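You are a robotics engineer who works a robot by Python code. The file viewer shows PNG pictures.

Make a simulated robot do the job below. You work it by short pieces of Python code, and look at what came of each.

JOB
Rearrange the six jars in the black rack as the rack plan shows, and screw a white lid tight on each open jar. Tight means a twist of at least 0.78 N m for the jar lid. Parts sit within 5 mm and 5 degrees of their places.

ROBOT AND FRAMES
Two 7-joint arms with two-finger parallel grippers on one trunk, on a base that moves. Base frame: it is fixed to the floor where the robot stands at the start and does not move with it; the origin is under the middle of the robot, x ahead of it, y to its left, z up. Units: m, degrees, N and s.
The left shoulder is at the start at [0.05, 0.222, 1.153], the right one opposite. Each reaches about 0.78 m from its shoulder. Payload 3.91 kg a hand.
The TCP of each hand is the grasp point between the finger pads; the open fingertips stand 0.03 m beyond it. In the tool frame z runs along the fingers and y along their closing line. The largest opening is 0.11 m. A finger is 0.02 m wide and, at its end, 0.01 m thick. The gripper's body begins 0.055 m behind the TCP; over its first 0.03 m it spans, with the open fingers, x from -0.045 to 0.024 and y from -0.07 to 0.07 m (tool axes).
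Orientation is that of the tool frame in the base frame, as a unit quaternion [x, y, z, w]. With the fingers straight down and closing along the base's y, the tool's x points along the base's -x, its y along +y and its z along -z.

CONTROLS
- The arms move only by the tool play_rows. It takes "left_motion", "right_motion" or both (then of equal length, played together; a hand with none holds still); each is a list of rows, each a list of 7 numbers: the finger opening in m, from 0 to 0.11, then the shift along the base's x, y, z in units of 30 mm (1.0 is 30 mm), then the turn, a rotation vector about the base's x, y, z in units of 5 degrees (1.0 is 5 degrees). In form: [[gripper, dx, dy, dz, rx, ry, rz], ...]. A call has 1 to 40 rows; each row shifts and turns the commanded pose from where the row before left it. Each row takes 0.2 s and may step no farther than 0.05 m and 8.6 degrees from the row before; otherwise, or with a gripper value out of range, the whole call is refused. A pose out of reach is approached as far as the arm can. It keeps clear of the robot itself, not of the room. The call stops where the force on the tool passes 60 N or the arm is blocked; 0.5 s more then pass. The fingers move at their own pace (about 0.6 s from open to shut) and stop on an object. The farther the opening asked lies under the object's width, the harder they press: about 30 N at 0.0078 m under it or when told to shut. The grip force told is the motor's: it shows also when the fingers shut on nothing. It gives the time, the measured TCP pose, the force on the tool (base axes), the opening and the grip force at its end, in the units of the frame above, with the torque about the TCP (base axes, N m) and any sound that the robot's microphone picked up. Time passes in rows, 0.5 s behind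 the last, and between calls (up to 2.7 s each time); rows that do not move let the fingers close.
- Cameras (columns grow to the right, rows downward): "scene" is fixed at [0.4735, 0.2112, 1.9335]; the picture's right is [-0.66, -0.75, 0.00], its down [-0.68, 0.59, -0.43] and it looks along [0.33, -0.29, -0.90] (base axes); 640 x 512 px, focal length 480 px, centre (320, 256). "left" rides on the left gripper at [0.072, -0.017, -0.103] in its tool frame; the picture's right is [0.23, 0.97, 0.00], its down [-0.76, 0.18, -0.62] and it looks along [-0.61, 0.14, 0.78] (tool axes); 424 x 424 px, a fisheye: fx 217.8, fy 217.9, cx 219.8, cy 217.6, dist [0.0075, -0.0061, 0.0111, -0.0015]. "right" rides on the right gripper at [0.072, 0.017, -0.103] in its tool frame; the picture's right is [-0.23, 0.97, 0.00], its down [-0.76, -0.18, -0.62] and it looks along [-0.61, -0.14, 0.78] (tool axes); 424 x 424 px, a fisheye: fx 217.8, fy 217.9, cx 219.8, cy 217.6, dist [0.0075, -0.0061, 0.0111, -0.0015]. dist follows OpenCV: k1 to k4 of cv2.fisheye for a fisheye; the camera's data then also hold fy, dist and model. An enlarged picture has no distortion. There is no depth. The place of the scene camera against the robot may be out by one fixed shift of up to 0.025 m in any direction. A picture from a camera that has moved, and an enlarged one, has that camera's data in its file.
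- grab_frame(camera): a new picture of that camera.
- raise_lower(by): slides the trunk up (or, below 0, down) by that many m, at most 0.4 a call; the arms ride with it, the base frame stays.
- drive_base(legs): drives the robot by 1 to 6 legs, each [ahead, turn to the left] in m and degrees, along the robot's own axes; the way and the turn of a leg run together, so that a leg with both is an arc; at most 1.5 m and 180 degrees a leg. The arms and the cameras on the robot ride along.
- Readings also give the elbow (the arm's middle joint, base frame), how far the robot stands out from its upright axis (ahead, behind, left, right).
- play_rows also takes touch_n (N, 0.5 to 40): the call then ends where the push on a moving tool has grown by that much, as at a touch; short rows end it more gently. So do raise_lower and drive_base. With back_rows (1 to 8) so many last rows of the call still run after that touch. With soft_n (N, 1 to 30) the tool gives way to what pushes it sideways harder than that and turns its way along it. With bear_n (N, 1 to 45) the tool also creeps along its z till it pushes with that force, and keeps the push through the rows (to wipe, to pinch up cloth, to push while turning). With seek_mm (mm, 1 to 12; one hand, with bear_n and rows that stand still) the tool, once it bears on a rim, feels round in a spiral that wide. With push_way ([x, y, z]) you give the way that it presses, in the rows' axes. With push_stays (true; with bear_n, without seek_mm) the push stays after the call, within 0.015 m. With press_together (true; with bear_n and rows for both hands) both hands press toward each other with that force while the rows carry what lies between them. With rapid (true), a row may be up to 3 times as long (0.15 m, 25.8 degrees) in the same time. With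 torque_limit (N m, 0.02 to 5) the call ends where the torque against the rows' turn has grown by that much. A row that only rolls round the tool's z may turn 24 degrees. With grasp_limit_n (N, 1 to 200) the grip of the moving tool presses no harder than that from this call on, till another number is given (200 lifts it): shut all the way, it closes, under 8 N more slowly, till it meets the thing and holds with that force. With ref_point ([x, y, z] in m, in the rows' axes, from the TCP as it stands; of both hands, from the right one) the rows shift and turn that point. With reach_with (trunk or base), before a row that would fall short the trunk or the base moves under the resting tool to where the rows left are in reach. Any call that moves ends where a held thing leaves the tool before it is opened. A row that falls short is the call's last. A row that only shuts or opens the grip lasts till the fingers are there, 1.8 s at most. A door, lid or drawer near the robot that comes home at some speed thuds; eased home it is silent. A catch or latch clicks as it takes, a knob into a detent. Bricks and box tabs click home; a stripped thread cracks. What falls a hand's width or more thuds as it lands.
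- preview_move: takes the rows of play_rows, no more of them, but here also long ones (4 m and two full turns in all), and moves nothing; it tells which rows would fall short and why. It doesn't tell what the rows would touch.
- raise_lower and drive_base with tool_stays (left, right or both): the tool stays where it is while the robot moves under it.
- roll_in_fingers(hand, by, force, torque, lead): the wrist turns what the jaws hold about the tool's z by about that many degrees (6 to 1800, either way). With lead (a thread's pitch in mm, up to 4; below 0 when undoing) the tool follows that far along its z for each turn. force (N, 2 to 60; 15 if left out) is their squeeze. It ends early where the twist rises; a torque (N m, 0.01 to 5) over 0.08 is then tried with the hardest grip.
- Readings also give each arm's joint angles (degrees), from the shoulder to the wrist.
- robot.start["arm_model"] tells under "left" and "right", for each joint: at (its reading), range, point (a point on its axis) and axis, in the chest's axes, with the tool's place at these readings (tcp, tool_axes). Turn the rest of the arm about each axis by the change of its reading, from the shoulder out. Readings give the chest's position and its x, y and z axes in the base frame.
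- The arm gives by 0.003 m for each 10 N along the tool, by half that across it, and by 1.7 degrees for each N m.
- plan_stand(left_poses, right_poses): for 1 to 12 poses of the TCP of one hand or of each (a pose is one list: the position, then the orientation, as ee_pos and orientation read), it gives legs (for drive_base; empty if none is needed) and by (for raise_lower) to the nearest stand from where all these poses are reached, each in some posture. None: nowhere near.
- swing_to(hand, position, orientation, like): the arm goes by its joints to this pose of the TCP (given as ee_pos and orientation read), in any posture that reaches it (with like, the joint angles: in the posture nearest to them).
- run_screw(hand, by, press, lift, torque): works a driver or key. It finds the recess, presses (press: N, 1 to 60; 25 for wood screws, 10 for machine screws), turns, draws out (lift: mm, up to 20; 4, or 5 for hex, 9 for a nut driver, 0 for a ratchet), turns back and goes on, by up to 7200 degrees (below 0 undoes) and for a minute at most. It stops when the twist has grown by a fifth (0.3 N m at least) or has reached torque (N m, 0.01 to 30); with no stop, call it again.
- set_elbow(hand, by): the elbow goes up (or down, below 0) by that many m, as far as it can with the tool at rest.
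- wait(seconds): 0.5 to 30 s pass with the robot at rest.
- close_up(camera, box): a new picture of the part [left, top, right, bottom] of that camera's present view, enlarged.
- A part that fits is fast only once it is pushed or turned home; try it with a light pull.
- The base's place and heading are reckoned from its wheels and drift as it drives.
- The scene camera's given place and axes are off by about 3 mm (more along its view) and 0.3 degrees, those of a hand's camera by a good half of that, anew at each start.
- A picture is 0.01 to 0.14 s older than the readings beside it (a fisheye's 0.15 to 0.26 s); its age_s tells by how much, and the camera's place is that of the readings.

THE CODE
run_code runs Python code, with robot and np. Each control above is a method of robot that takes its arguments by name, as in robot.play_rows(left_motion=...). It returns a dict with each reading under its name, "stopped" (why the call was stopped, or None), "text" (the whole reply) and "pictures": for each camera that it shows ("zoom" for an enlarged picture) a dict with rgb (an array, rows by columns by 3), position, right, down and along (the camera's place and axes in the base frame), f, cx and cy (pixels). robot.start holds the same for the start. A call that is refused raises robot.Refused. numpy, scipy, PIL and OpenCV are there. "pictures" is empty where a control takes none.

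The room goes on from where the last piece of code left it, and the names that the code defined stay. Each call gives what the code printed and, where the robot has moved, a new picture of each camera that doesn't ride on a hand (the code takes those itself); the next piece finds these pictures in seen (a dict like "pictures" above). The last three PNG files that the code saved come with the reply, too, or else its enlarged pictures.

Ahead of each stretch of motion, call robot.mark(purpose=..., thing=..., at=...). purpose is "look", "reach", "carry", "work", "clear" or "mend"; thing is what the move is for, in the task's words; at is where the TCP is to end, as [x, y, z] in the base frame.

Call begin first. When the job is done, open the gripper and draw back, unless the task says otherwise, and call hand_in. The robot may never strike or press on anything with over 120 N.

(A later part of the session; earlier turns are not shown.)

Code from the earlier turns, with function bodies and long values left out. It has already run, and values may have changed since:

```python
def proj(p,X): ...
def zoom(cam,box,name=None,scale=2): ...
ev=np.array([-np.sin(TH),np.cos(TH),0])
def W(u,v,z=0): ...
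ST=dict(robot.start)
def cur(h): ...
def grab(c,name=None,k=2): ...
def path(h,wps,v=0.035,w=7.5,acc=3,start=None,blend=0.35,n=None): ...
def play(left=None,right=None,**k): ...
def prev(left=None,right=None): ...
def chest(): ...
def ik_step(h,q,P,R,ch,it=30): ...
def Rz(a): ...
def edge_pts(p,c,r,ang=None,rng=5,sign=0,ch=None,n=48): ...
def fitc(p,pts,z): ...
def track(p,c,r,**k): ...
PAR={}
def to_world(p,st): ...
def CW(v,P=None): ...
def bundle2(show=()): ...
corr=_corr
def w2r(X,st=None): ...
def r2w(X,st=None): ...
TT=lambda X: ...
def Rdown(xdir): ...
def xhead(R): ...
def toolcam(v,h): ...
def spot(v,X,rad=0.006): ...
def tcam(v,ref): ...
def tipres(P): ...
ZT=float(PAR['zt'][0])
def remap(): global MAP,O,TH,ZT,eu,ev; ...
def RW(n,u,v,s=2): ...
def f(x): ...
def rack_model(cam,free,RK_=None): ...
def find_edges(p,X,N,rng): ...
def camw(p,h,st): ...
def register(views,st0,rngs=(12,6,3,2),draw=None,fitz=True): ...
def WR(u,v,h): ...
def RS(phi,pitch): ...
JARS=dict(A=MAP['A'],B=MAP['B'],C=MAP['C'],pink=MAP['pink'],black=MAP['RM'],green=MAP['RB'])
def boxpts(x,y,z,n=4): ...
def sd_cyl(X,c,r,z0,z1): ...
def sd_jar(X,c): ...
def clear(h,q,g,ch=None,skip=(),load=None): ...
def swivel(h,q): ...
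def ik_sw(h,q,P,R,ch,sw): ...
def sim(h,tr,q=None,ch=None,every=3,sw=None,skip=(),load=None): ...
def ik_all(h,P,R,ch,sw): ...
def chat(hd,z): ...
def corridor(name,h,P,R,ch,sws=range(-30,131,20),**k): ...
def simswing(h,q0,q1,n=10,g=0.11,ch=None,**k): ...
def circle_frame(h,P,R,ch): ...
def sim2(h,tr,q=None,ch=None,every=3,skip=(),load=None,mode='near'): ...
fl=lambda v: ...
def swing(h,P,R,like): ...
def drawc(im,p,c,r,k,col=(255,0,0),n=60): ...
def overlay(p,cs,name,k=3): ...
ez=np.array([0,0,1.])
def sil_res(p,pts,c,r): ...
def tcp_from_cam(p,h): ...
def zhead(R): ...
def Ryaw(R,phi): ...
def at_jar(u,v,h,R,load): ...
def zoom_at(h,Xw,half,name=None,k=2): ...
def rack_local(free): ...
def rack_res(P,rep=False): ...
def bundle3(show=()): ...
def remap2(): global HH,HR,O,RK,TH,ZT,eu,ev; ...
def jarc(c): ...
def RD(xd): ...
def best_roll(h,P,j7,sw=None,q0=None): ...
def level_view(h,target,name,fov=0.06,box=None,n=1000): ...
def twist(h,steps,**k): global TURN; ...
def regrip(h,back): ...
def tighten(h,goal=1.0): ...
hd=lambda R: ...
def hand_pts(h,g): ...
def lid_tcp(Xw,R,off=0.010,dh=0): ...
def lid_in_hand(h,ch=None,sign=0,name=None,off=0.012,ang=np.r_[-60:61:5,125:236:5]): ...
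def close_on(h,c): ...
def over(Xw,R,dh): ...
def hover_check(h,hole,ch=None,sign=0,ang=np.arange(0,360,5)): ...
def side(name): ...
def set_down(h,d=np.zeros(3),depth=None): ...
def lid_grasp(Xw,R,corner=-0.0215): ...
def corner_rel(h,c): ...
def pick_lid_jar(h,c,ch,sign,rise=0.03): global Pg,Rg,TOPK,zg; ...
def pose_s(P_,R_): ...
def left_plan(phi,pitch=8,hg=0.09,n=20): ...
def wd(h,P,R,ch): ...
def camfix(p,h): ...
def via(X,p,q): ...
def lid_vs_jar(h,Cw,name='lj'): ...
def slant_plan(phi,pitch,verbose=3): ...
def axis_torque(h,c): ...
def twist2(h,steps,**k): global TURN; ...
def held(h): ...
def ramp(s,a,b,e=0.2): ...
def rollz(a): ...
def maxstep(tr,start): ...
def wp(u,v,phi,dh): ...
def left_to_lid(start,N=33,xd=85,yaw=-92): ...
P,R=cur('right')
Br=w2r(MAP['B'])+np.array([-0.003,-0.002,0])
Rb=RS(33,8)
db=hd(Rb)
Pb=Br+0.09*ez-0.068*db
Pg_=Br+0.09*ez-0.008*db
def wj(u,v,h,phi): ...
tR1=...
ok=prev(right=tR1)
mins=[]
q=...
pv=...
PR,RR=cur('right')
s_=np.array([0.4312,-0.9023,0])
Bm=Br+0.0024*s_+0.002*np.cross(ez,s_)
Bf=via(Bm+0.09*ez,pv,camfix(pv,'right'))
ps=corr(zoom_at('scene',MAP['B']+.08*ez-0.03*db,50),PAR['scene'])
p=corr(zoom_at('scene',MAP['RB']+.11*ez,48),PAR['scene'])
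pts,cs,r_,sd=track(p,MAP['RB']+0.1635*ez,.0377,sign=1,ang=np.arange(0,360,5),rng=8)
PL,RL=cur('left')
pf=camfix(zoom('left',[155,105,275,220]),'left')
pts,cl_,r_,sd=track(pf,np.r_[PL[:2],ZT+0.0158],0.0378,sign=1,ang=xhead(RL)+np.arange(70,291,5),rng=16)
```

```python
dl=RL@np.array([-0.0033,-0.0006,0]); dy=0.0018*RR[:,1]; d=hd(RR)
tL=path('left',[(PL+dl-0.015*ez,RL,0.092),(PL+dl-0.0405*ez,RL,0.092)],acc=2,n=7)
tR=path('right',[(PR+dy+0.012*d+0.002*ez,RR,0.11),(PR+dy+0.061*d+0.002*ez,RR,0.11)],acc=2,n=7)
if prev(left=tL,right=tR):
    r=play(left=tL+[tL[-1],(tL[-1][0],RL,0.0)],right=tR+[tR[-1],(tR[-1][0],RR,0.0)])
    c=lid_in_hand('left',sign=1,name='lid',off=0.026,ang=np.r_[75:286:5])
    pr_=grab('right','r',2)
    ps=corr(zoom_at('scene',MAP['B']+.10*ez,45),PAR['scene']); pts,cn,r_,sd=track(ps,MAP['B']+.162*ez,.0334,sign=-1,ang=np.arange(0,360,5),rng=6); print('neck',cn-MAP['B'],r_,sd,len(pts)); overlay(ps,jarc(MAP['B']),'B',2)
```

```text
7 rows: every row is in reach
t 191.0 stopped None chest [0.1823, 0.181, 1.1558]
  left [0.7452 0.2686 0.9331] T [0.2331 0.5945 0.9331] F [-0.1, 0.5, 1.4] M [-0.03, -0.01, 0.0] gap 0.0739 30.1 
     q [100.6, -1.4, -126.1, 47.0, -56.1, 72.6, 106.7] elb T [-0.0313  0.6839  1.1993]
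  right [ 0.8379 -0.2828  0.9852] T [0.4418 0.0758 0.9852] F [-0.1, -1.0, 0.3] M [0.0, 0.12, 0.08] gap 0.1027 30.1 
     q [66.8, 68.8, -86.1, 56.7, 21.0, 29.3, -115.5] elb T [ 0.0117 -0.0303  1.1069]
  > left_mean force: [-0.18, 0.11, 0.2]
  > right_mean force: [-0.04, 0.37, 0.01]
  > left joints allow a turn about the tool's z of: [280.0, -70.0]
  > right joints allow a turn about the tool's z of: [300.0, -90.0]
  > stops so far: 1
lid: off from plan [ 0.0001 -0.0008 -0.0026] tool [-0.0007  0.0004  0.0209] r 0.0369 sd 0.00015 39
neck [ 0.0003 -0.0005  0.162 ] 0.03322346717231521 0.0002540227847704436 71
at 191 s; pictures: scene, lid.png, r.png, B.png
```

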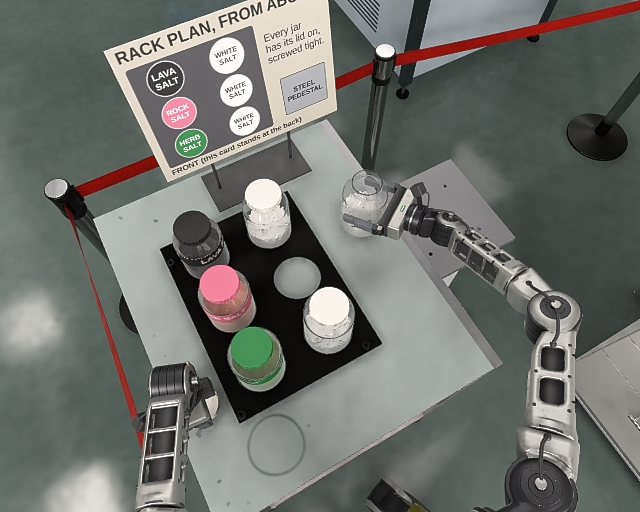

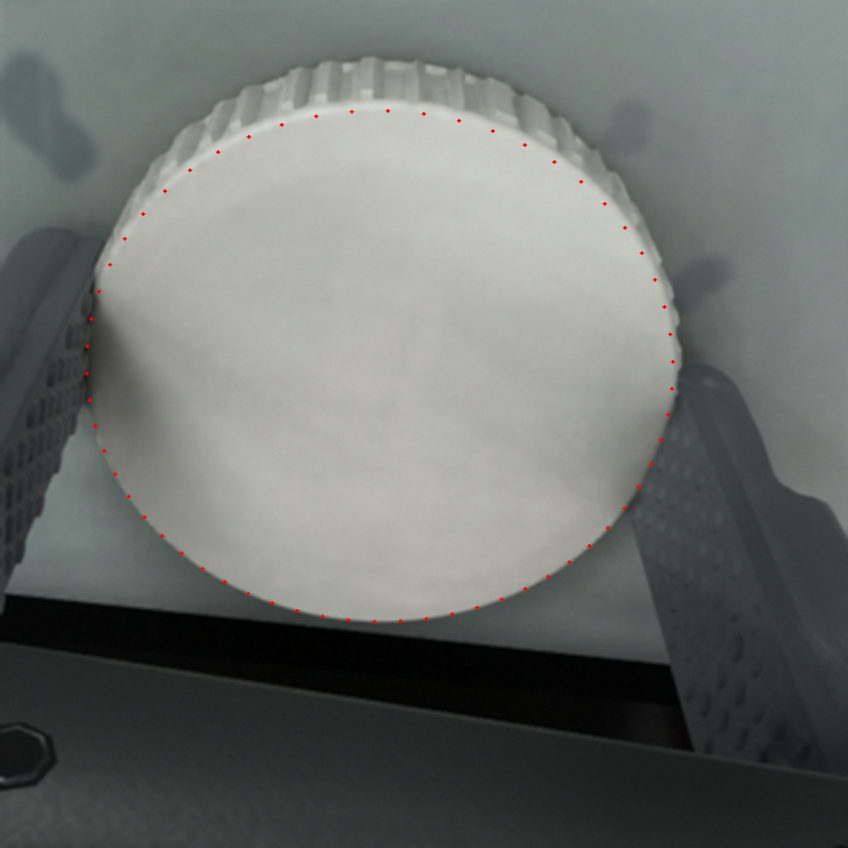

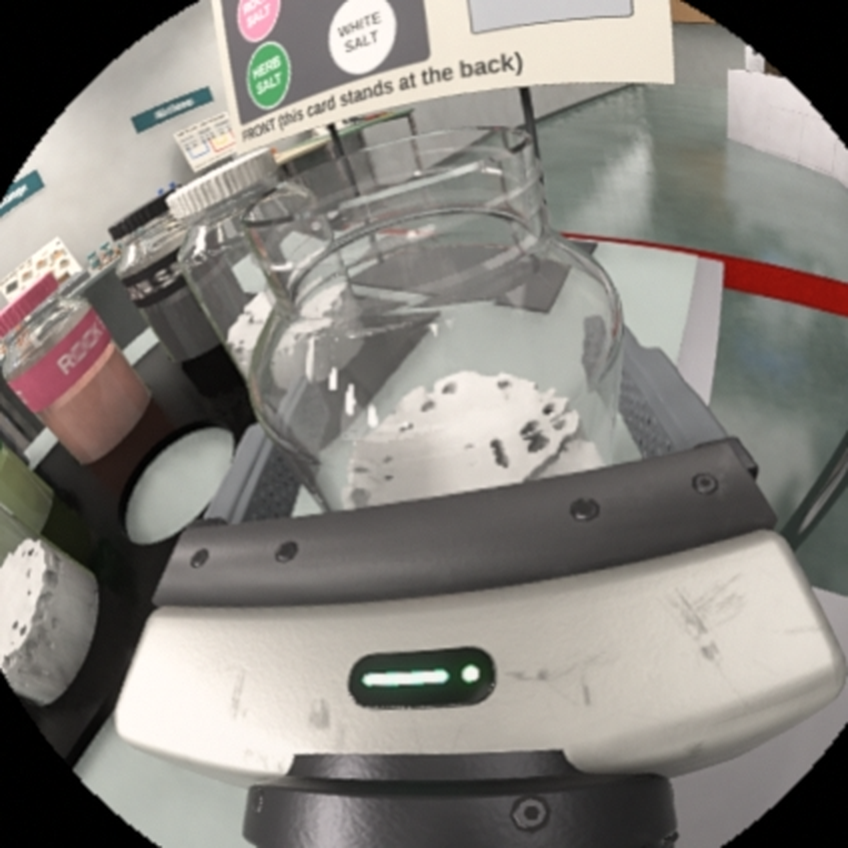

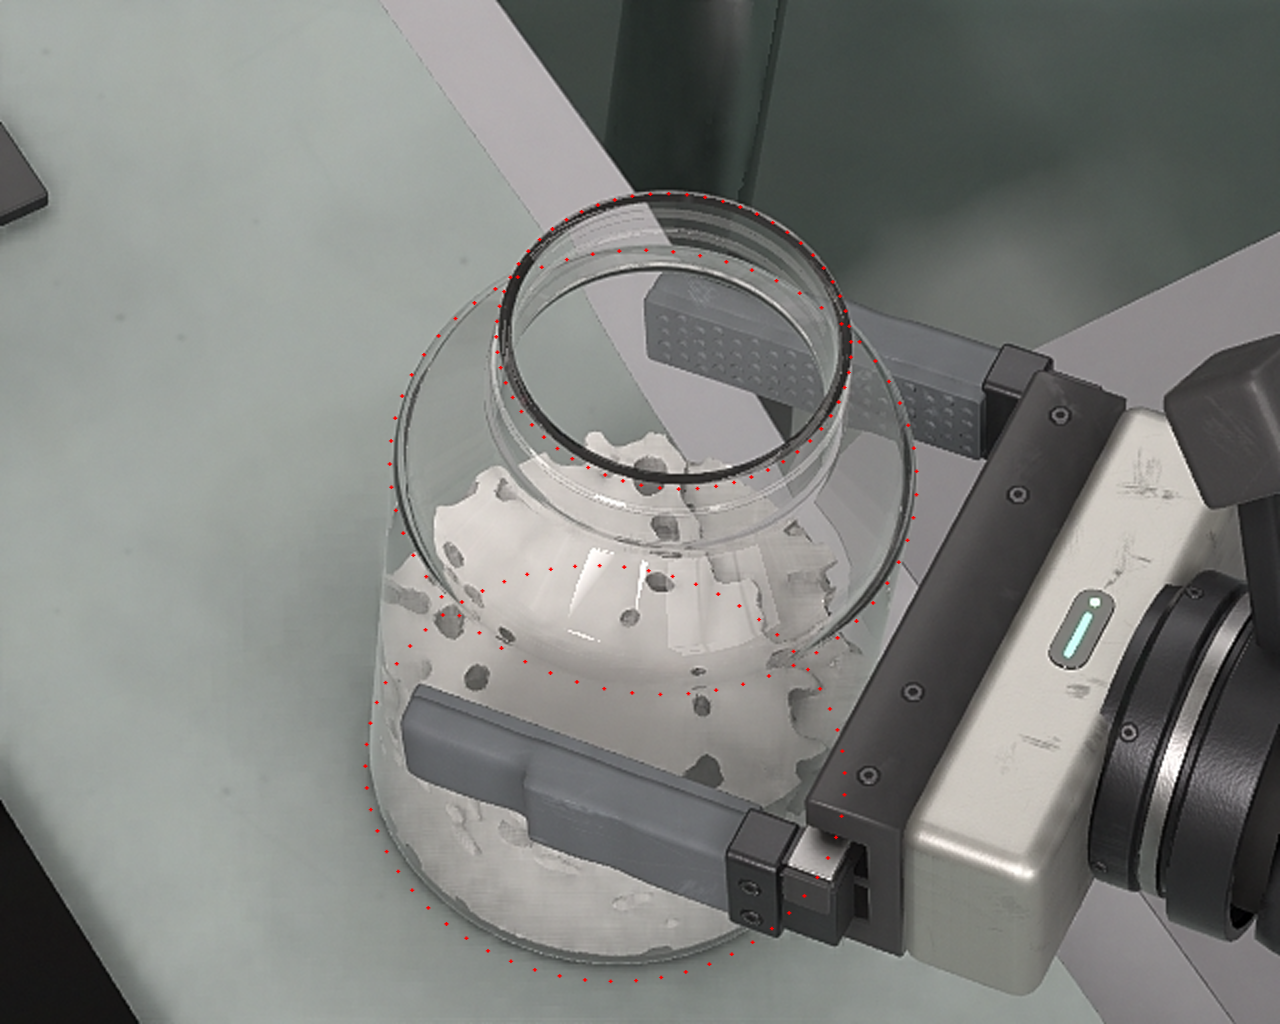

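```python
PR,RR=cur('right'); PL,RL=cur('left'); zg=PR[2]; Rg=RR.copy()
ld=RR.T@(0.0085*hd(RR)-(zg-ZT)*ez); JARS.pop('B',None)
def wj(u,v,h,phi): Rk=Ryaw(Rg,phi); return (at_jar(u,v,h,Rk,ld),Rk,0.0)
SU,SV=0.080,0.385
tR3=path('right',[(PR+0.022*ez,RR,0.0),wj(0.25,0.11,0.032,60),wj(0.10,0.16,0.032,85),wj(SU,SV-0.004,0.022,95),wj(SU,SV,0.001,95)],v=[0.012,0.028,0.028,0.028,0.008],acc=4)
qR=sim('right',[(a,b,0.104) for a,b,_ in tR3],every=4,load=ld)
Sh=w2r(W(SU,SV,ZT+0.211),5)
for xd in(105,112):
    tL3=path('left',[(PL+0.03*ez,None,0),(WR(0.19,0.60,0.13),RD(88),0),(WR(0.10,0.55,0.215),RD(98),0),(Sh,RD(xd),0)],v=[0.015,0.03,0.03,0.015],n=len(tR3)+1)
    qL=sim('left',tL3+[(Sh-0.028*ez,RD(xd),0)],every=8)
print(best_roll('left',Sh,166,sw=35),best_roll('left',Sh,166,sw=50),swivel('left',ST['left_joint angles']))
prev(left=tL3+[(Sh-0.028*ez,RD(xd),0)],right=tR3)
# hand-to-hand and lid-to-jar distances along the way
from scipy.spatial.distance import cdist
for i in range(len(tL3)-10,len(tL3)):
    a=tL3[i]; b=tR3[min(i,len(tR3)-1)]
    XA=np.concatenate(list(hand_pts('left',0.075).values()))@a[1].T+a[0]; XB=np.concatenate(list(hand_pts('right',0.104).values()))@b[1].T+b[0]
    j=b[0]+b[1]@ld; print(i,'hands',cdist(XA,XB).min().round(3),'lid off',np.linalg.norm((a[0]-j)[:2]).round(3),'lid above rim',(a[0][2]-0.036-j[2]-0.162).round(3))
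```

```text
3 [0.427 0.078 1.003] [  69   73  -88   62   18   29 -113] sw 12  [(0.044, 'box', 'table'), (0.057, 'wrist', 'table')]
7 [0.333 0.091 1.013] [  68   87  -89   81   16   38 -114] sw 16  [(0.054, 'box', 'table'), (0.068, 'wrist', 'table')]
11 [0.227 0.11  1.017] [  66   99  -91   95   12   51 -116] sw 21  [(0.058, 'box', 'table'), (0.072, 'wrist', 'table')]
15 [0.127 0.145 1.017] [  64  107  -93  107    5   61 -119] sw 24  [(0.058, 'box', 'table'), (0.072, 'wrist', 'table')]
19 [0.092 0.232 1.014] [  63  101  -91  120    2   51 -118] sw 20  [(0.04, 'fing', 'A'), (0.055, 'box', 'table')]
23 [0.084 0.338 1.008] [  64   85  -89  125   -3   33 -113] sw 11  [(0.03, 'body', 'A'), (0.032, 'fing', 'A')]
27 [0.081 0.376 0.99 ] [  62   77  -90  124   -4   28 -114] sw 8  [(0.028, 'body', 'A'), (0.031, 'box', 'table')]
29 [0.081 0.377 0.986] [  62   77  -90  123   -3   28 -115] sw 9  [(0.028, 'box', 'table'), (0.028, 'body', 'A')]
worst (0.028, 'body', 'A', 26)
7 [0.187 0.596 1.028] [ 116    7 -124   67  -53   76  118] sw 39  [(0.055, 'box', 'green'), (0.075, 'fing', 'green')]
15 [0.098 0.529 1.111] [ 133   10 -119   88  -45   77  142] sw 43  [(0.077, 'fing', 'green'), (0.117, 'body', 'green')]
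23 [0.088 0.443 1.109] [ 134   -2 -115   83  -41   76  153] sw 48  [(0.062, 'fing', 'green'), (0.111, 'body', 'green')]
31 [0.082 0.384 1.08 ] [ 133  -12 -115   79  -40   72  160] sw 51  [(0.074, 'fing', 'green'), (0.096, 'body', 'green')]
worst (0.031, 'box', 'green', 0)
7 [0.187 0.596 1.028] [ 116    7 -124   67  -53   76  118] sw 39  [(0.055, 'box', 'green'), (0.075, 'fing', 'green')]
15 [0.098 0.529 1.111] [ 134   10 -119   88  -45   77  143] sw 43  [(0.078, 'fing', 'green'), (0.117, 'body', 'green')]
23 [0.088 0.443 1.109] [ 135   -3 -116   83  -40   75  157] sw 49  [(0.062, 'fing', 'green'), (0.11, 'body', 'green')]
31 [0.082 0.384 1.08 ] [ 134  -13 -116   79  -38   71  166] sw 53  [(0.075, 'fing', 'green'), (0.097, 'body', 'green')]
worst (0.031, 'box', 'green', 0)
(105, array([ 125.0124,   -8.562 , -102.0425,   76.7638,  -52.0588,   83.2281,
        166.3114])) (111, array([ 133.8859,  -11.2754, -112.4083,   76.7638,  -39.2064,   76.4733,
        165.6065])) 37.515011676909445
32 rows: every row is in reach
21 hands 0.142 lid off 0.17 lid above rim -0.011
22 hands 0.111 lid off 0.132 lid above rim -0.01
23 hands 0.086 lid off 0.097 lid above rim -0.009
24 hands 0.075 lid off 0.068 lid above rim -0.006
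25 hands 0.075 lid off 0.045 lid above rim -0.001
26 hands 0.075 lid off 0.028 lid above rim 0.004
27 hands 0.07 lid off 0.016 lid above rim 0.009
28 hands 0.067 lid off 0.007 lid above rim 0.011
29 hands 0.065 lid off 0.002 lid above rim 0.012
30 hands 0.064 lid off 0.002 lid above rim 0.012
at 191 s; pictures: scene
```

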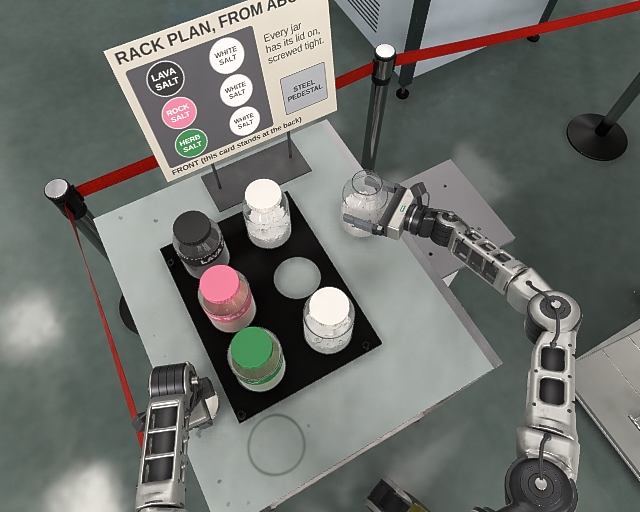

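```python
xd=108
tL3=path('left',[(PL+0.03*ez,None,0),(WR(0.19,0.60,0.14),RD(88),0),(WR(0.105,0.55,0.235),RD(97),0),(Sh+0.016*ez+0.025*ev,RD(xd-1),0),(Sh,RD(xd),0)],v=[0.012,0.02,0.02,0.02,0.015],n=len(tR3)+4)
sim('left',tL3,every=0); ok=prev(left=tL3,right=tR3)
for i in range(len(tL3)-14,len(tL3)):
    a=tL3[i]; b=tR3[min(i,len(tR3)-1)]; j=b[0]+b[1]@ld; o_=np.linalg.norm((a[0]-j)[:2]); h_=a[0][2]-0.036-j[2]-0.162; print(i,round(o_,3),round(h_,3)); ok&=bool(o_>0.12 or h_>0.011)
if ok:
    robot.mark(purpose='carry',thing='open jar',at=fl(tR3[-1][0]))
    r=play(left=tL3,right=tR3); pl_=grab('left','l',2); pr_=grab('right','r',2)
    PR,RR=cur('right'); Bs=PR+RR@ld; Bs[2]=ZT; pv=level_view('right',Bs+0.16*ez,'lv',fov=0.06,box=[75,10,280,160]); print('height',PR[2]-zg)
```

```text
worst (0.031, 'box', 'green', 0)
34 rows: every row is in reach
20 0.269 0.009
21 0.228 0.009
22 0.187 0.01
23 0.147 0.011
24 0.114 0.013
25 0.087 0.017
26 0.067 0.022
27 0.051 0.026
28 0.036 0.027
29 0.024 0.025
30 0.013 0.021
31 0.005 0.016
32 0.002 0.013
33 0.002 0.012
t 198.1 stopped None chest [0.1828, 0.1789, 1.1555]
  left [0.553  0.0961 1.1073] T [0.0823 0.3848 1.1073] F [-0.2, 0.4, 1.2] M [0.01, -0.01, -0.03] gap 0.0739 29.5 
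     q [135.1, -11.7, -113.9, 76.8, -37.1, 75.7, 161.1] elb T [-0.0952  0.6069  1.3561]
  right [0.5498 0.0881 0.9869] T [0.0809 0.3763 0.9869] F [-0.1, 1.0, -8.7] M [-0.08, -0.01, 0.01] gap 0.1027 29.7 
     q [63.1, 76.6, -91.1, 123.6, -2.8, 27.4, -115.0] elb T [-0.0197 -0.0531  1.1136]
  > left joints allow a turn about the tool's z of: [350.0, -20.0]
  > right joints allow a turn about the tool's z of: [320.0, -110.0]
  > stops so far: 1
right in view = [ 1.      0.0071 -0.    ] mm/px 0.12
height 0.0017000000000000348
at 198 s; pictures: scene, l.png, r.png, lv.png
```

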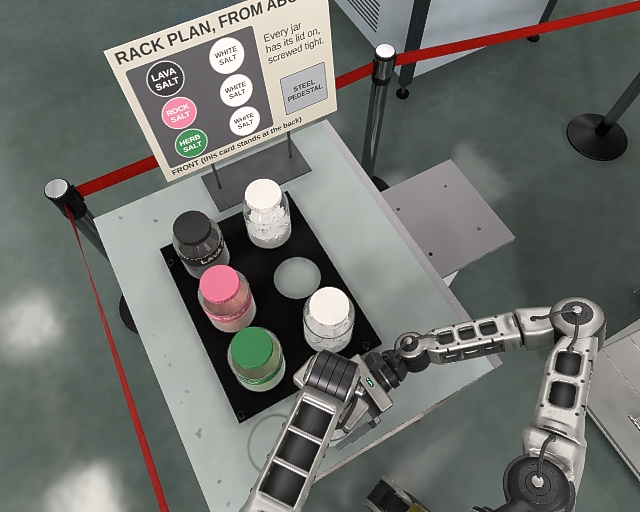

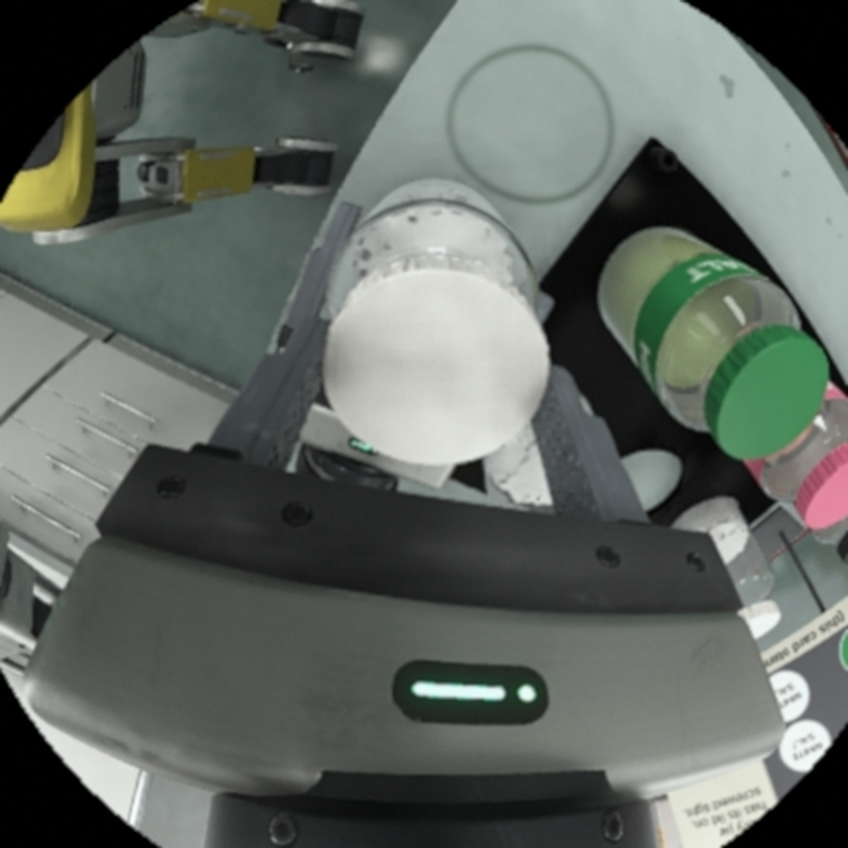

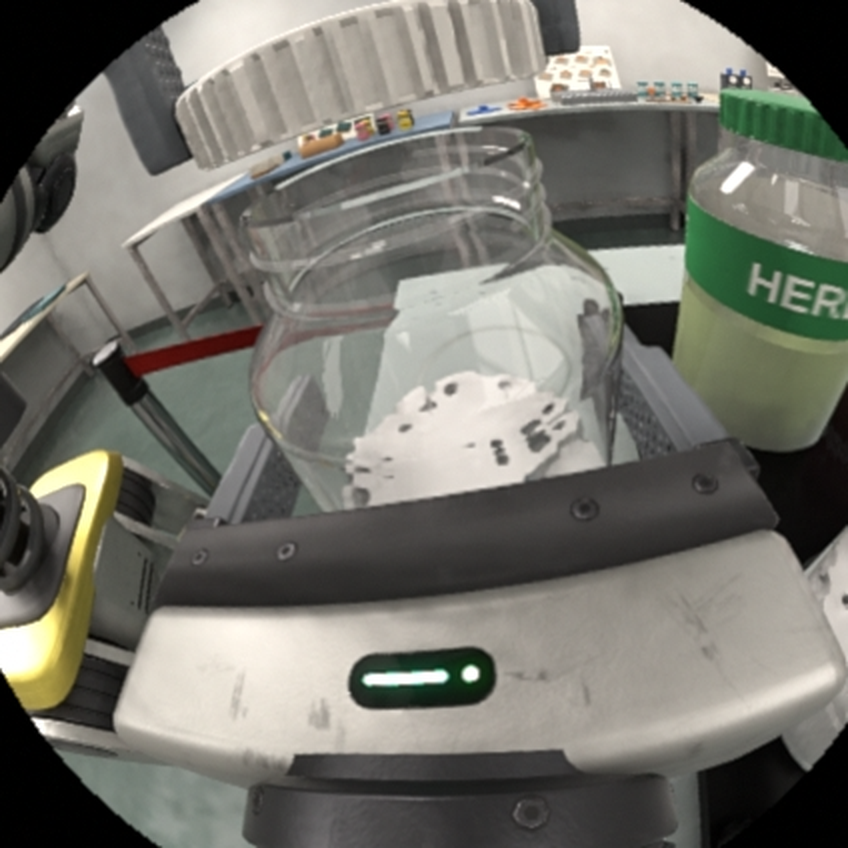

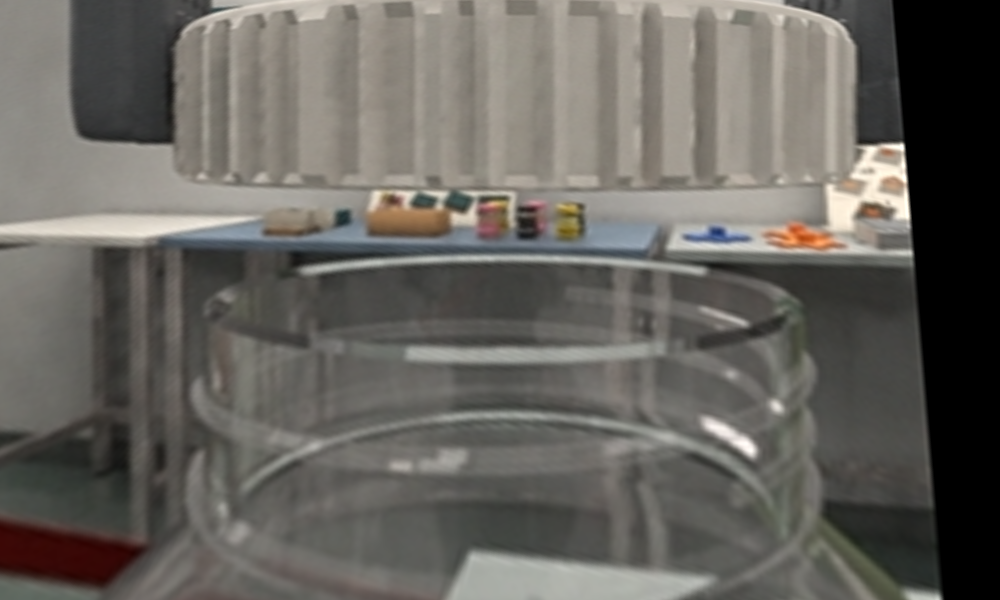

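```python
PL,RL=cur('left')
p=camfix(zoom('left',[150,120,290,250]),'left')
pts,c,r_,sd=track(p,PL-0.019*ez,0.0375,sign=1,ang=xhead(RL)+np.r_[-45:46:5,110:251:5],rng=5); print('lid',RL.T@(c-PL),r_,sd,len(pts)); overlay(p,[(c,r_)],'lid',2)
p=camfix(zoom('left',[150,80,290,220]),'left')
pts,cs,r_,sd=track(p,np.r_[c[:2],ZT+0.119],0.0513,sign=-1,ang=xhead(RL)+np.arange(-65,66,4),rng=8); print('shoulder - lid',(cs-c)[:2],r_,sd,len(pts),'tilt',np.degrees(RL[:2,2]),'jar tilt',np.degrees(RR@Rg.T@ez)[:2]); overlay(p,[(cs,r_)],'lj',2)
```

```text
lid [ 0.001  -0.0001  0.019 ] 0.03755365072067145 0.00010481398286016426 46
shoulder - lid [ 0.0167 -0.0237] 0.07843604299087759 0.0002573796250894124 8 tilt [-0.2466  0.0694] jar tilt [0.1797 0.1092]
at 198 s; pictures: lid.png, lj.png
```

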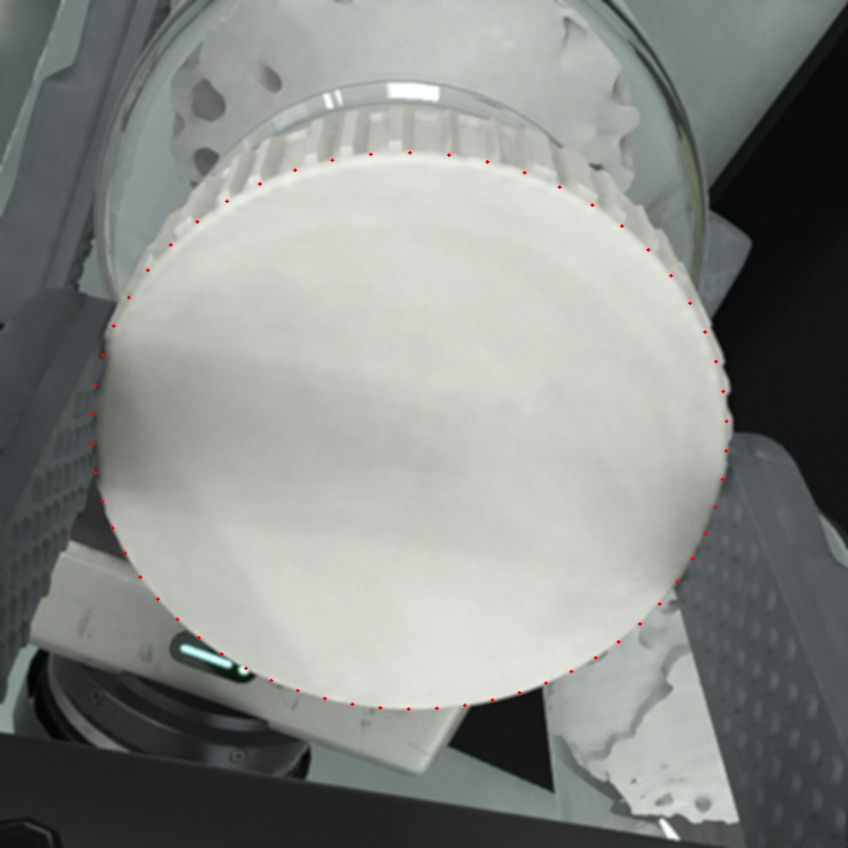

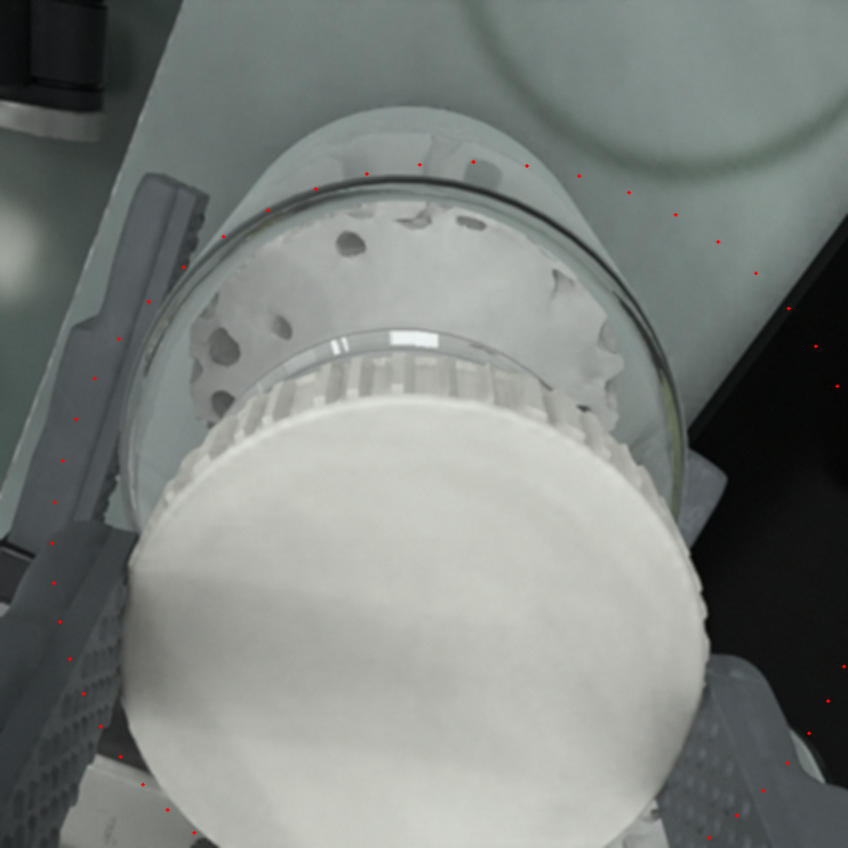

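```python
pp=np.array([(122,450),(141,352),(190,272),(270,210),(400,174),(500,193),(580,243),(650,325),(687,430),(682,510)])/2
xy,r_,sd=fitc(p,pp,ZT+0.119); print(xy-c[:2],r_,sd)
pts=edge_pts(p,np.r_[xy,ZT+0.119],r_,ang=xhead(RL)+np.arange(-70,36,3),rng=2.5,sign=-1); pts=np.r_[pts,pp[[0,0,0,1,1,8,8,9]]]
for z in(0.118,0.119,0.121):
    xy,r_,sd=fitc(p,pts,ZT+z); print(z,xy-c[:2],r_,sd,len(pts))
overlay(p,[(np.r_[xy,ZT+z],r_)],'lj',2)
```

```text
[-0.0012 -0.0027] 0.0509087073070504 0.00023302700001139186
0.118 [-0.0014 -0.0028] 0.05093364860645611 0.00015368092224669143 44
0.119 [-0.0015 -0.0024] 0.050674120367497605 0.00015287093584374762 44
0.121 [-0.0017 -0.0017] 0.05015505992420164 0.000151251743527068 44
at 198 s; pictures: lj.png
```

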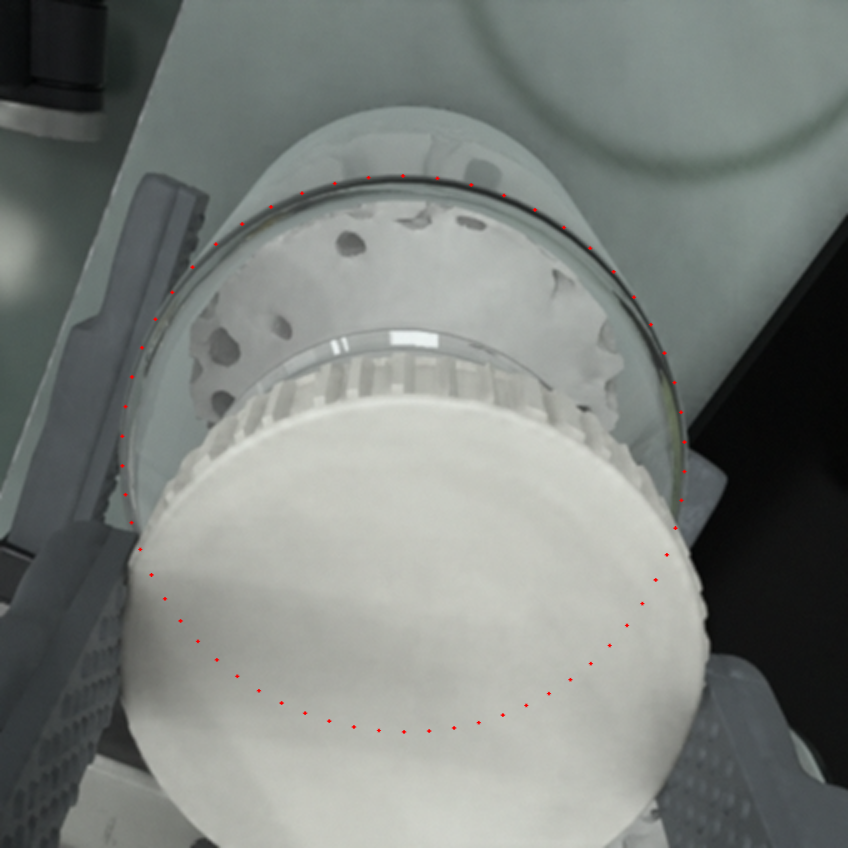

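```python
d=np.array([-0.0013,-0.0023,0]); R2=Rz(5)@RL
robot.mark(purpose='carry',thing='white lid',at=fl(PL+d-0.023*ez))
r=play(left=path('left',[(PL+d-0.008*ez,R2,0),(PL+d-0.031*ez,R2,0)],v=0.005,acc=1),touch_n=4)
print('height',cur('left')[0][2]-ZT,'right',cur('right')[0][2]-zg)
pv=level_view('right',Bs+0.16*ez,'lv',fov=0.06,box=[75,10,290,170])
```

```text
t 200.1 stopped stopped in row 8 (left hand): the force on the tool changed by as much as was asked; the commanded pose now lies on the row's line, as far along as the tool got chest [0.1827, 0.1789, 1.1554]
  left [0.5518 0.0926 1.0845] T [0.0819 0.3811 1.0845] F [-0.2, 0.8, 2.3] M [0.0, 0.07, 0.0] gap 0.0739 29.6 
     q [134.6, -12.9, -116.1, 78.8, -37.0, 71.9, 166.9] elb T [-0.093   0.599   1.3492]
  right [0.5498 0.088  0.9867] T [0.0809 0.3762 0.9867] F [0.0, 0.2, -10.1] M [-0.07, -0.07, 0.02] gap 0.1027 30.3 
     q [63.0, 76.6, -91.1, 123.6, -2.8, 27.4, -115.2] elb T [-0.0197 -0.0531  1.1136]
  > left joints allow a turn about the tool's z of: [350.0, -20.0]
  > stops so far: 1
  > stopped in row 8 (left hand): the force on the tool changed by as much as was asked; the commanded pose now lies on the row's line, as far along as the tool got
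height 0.1875462643118081 right 0.0015000000000000568
right in view = [ 1.      0.0051 -0.    ] mm/px 0.12
at 200 s; pictures: scene, lv.png
```

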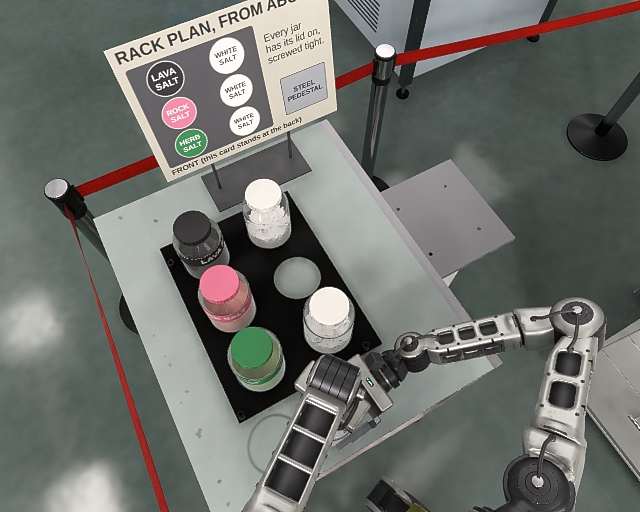

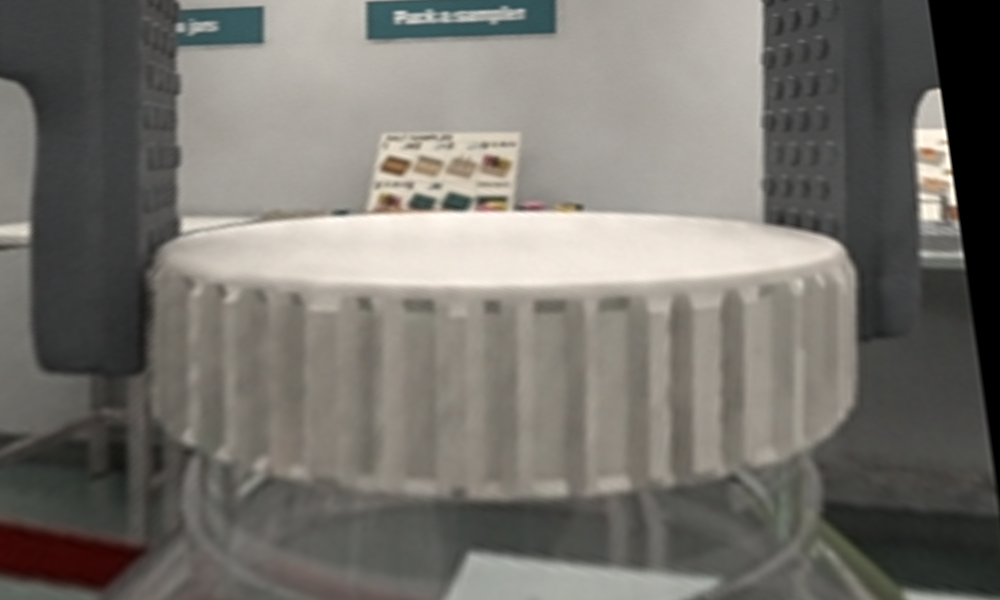

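```python
TURN=0; PL,RL=cur('left'); robot.mark(purpose='work',thing='white lid',at=fl(PL-0.004*ez))
steps=[8,14]+[18]*14+[14,12,10,9,8,6]
r=twist('left',steps,bear_n=4,torque_limit=0.3,ref_point=fl(RL@np.array([0.0008,0,0])))
pv=level_view('right',Bs+0.16*ez,'lv',fov=0.06,box=[75,10,290,170]); pr_=grab('right','r',2)
```

```text
t 205.0 stopped None chest [0.1826, 0.1789, 1.1555]
  left [0.5509 0.0919 1.081 ] T [0.0812 0.3803 1.081 ] F [-0.1, 1.6, 3.7] M [-0.1, 0.08, 0.14] gap 0.0739 30.2 
     q [102.2, -8.3, -80.7, 78.8, -79.5, 99.8, -148.9] elb T [-0.0282  0.6418  1.2207]
  right [0.5498 0.0878 0.9868] T [0.081  0.376  0.9868] F [-0.3, -1.0, -9.9] M [0.02, -0.05, -0.16] gap 0.1027 30.1 
     q [62.6, 76.7, -90.9, 123.7, -2.2, 27.3, -115.8] elb T [-0.0197 -0.0587  1.1146]
  > left joints allow a turn about the tool's z of: [20.0, -350.0]
  > stops so far: 1
turned 315.8 total 315.8 dz -0.0035
right in view = [ 0.9999  0.0106 -0.    ] mm/px 0.12
at 205 s; pictures: scene, lv.png, r.png
```

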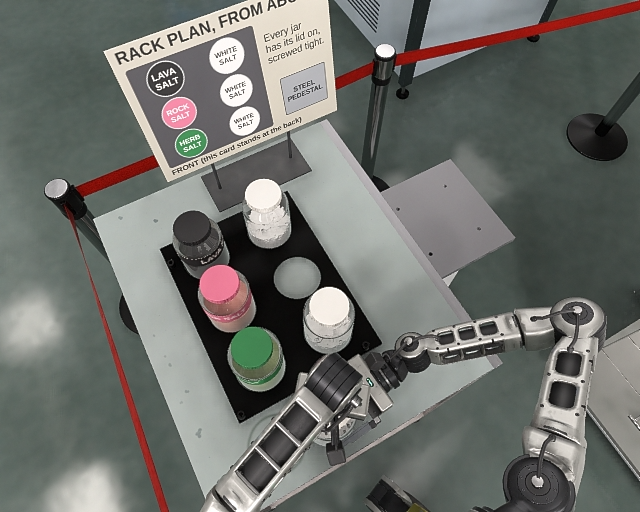

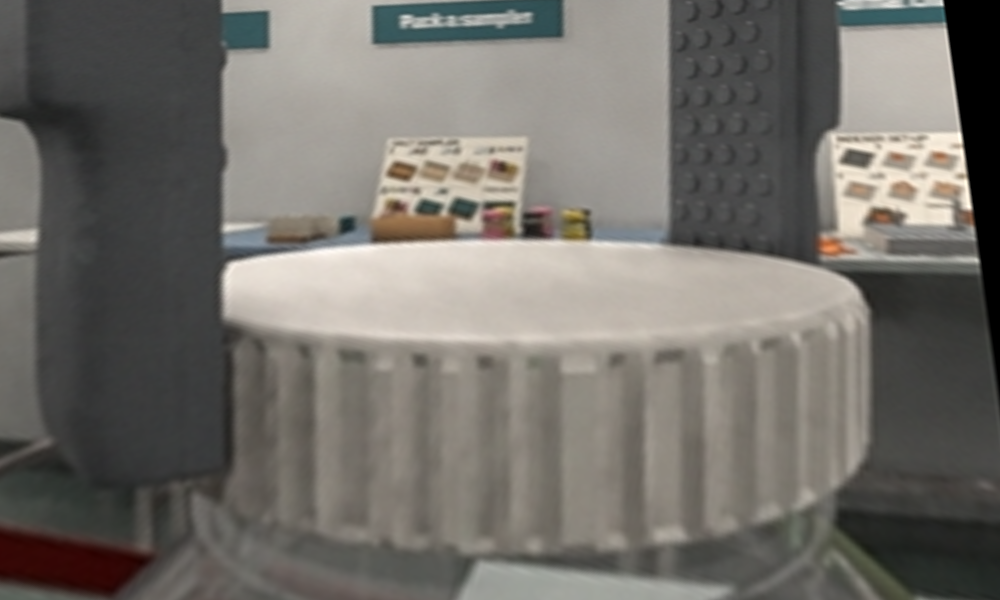

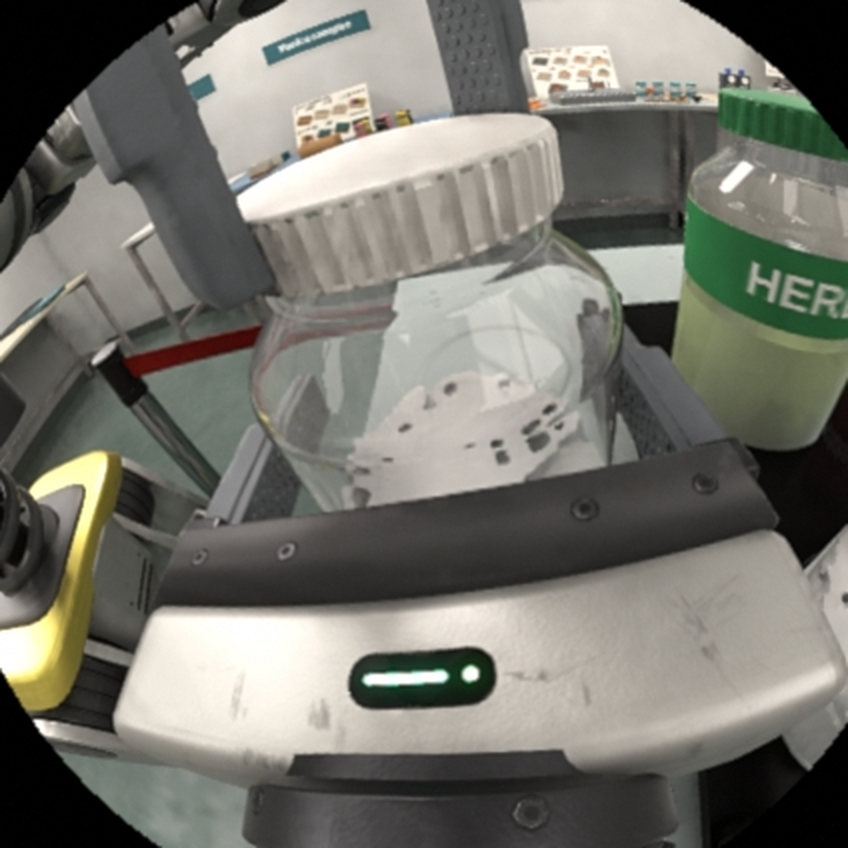

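```python
PL,RL=cur('left'); TURN=333
print(robot.preview_move(left_motion=[[0,0,0,0,0,0,-3/5]]*14)['text'])
def twist3(h,steps,**k):
    global TURN
    x0=xhead(cur(h)[1]); t0=TURN; r=twist(h,steps,**k); TURN=t0+((x0-xhead(cur(h)[1])+180)%360-180); print('tool total',round(TURN,1)); return r
r=twist3('left',[3,4,4,3,3,3],torque_limit=0.6)
```

```text
left hand would fall short: row 10, 11, 12, 13, 14 (row 10: joint 7 at its end (1 is at the shoulder); short by 0.001 m and 3.0 degrees; another posture of the arm reaches the last pose; with reach_with the robot looks for a place from which the rows are in reach)
t 206.5 stopped stopped in row 4 (left hand): the torque grew by the amount asked; the commanded pose is now the measured one chest [0.1829, 0.1789, 1.1554]
  left [0.5536 0.0934 1.0808] T [0.0835 0.3823 1.0808] F [0.5, 1.0, 1.8] M [0.0, 0.01, -0.16] gap 0.0739 29.9 
     q [101.6, -8.3, -80.1, 78.7, -80.0, 100.3, -160.7] elb T [-0.0278  0.641   1.2174]
  right [0.5515 0.0879 0.986 ] T [0.0826 0.3765 0.986 ] F [0.0, -1.1, -10.2] M [0.11, 0.04, 0.15] gap 0.1027 30.2 
     q [62.5, 76.9, -90.8, 124.2, -2.0, 26.2, -115.7] elb T [-0.0197 -0.0587  1.1146]
  > left joints allow a turn about the tool's z of: [10.0, -360.0]
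  > stops so far: 1
  > stopped in row 4 (left hand): the torque grew by the amount asked; the commanded pose is now the measured one
turned 11.8 total 344.8 dz -0.0002
tool total 344.6
at 207 s; pictures: scene
```

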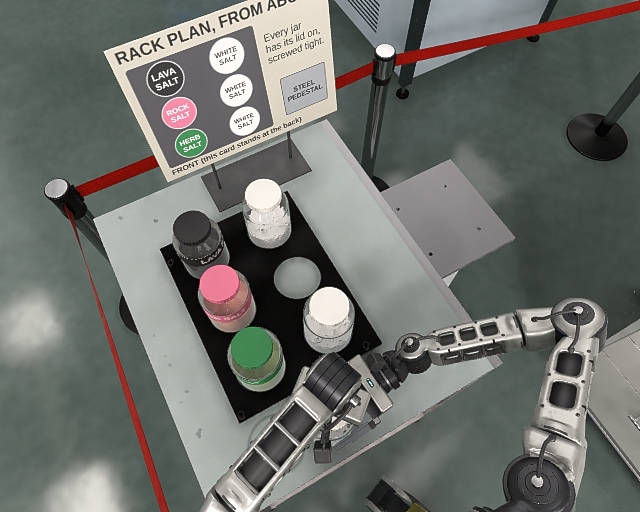

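```python
tighten('left',goal=1.0)
pv=level_view('right',Bs+0.16*ez,'lv',fov=0.06,box=[75,10,290,170]); pr_=grab('right','r',2)
```

```text
t 207.5 stopped None chest [0.1829, 0.1788, 1.1554]
  left [0.5538 0.093  1.0808] T [0.0838 0.382  1.0808] F [2.5, -0.5, 1.0] M [-0.06, -0.11, 1.01] gap 0.0739 29.6 
     q [101.4, -8.2, -79.8, 78.9, -80.4, 100.2, -165.2] elb T [-0.0297  0.6422  1.2154]
  right [0.5507 0.0855 0.9849] T [0.0823 0.374  0.9849] F [-2.6, 0.4, -9.9] M [-0.04, -0.14, -1.01] gap 0.1027 29.6 
     q [61.9, 77.4, -90.3, 124.9, -1.3, 24.7, -116.6] elb T [-0.0228 -0.0594  1.1142]
  > left joints allow a turn about the tool's z of: [0.0, -360.0]
  > stops so far: 1
turned 4.5 total 349.1 dz 0.0
twist now 1.01 -1.01
right in view = [ 1.     -0.0075  0.    ] mm/px 0.12
at 208 s; pictures: scene, lv.png, r.png
```

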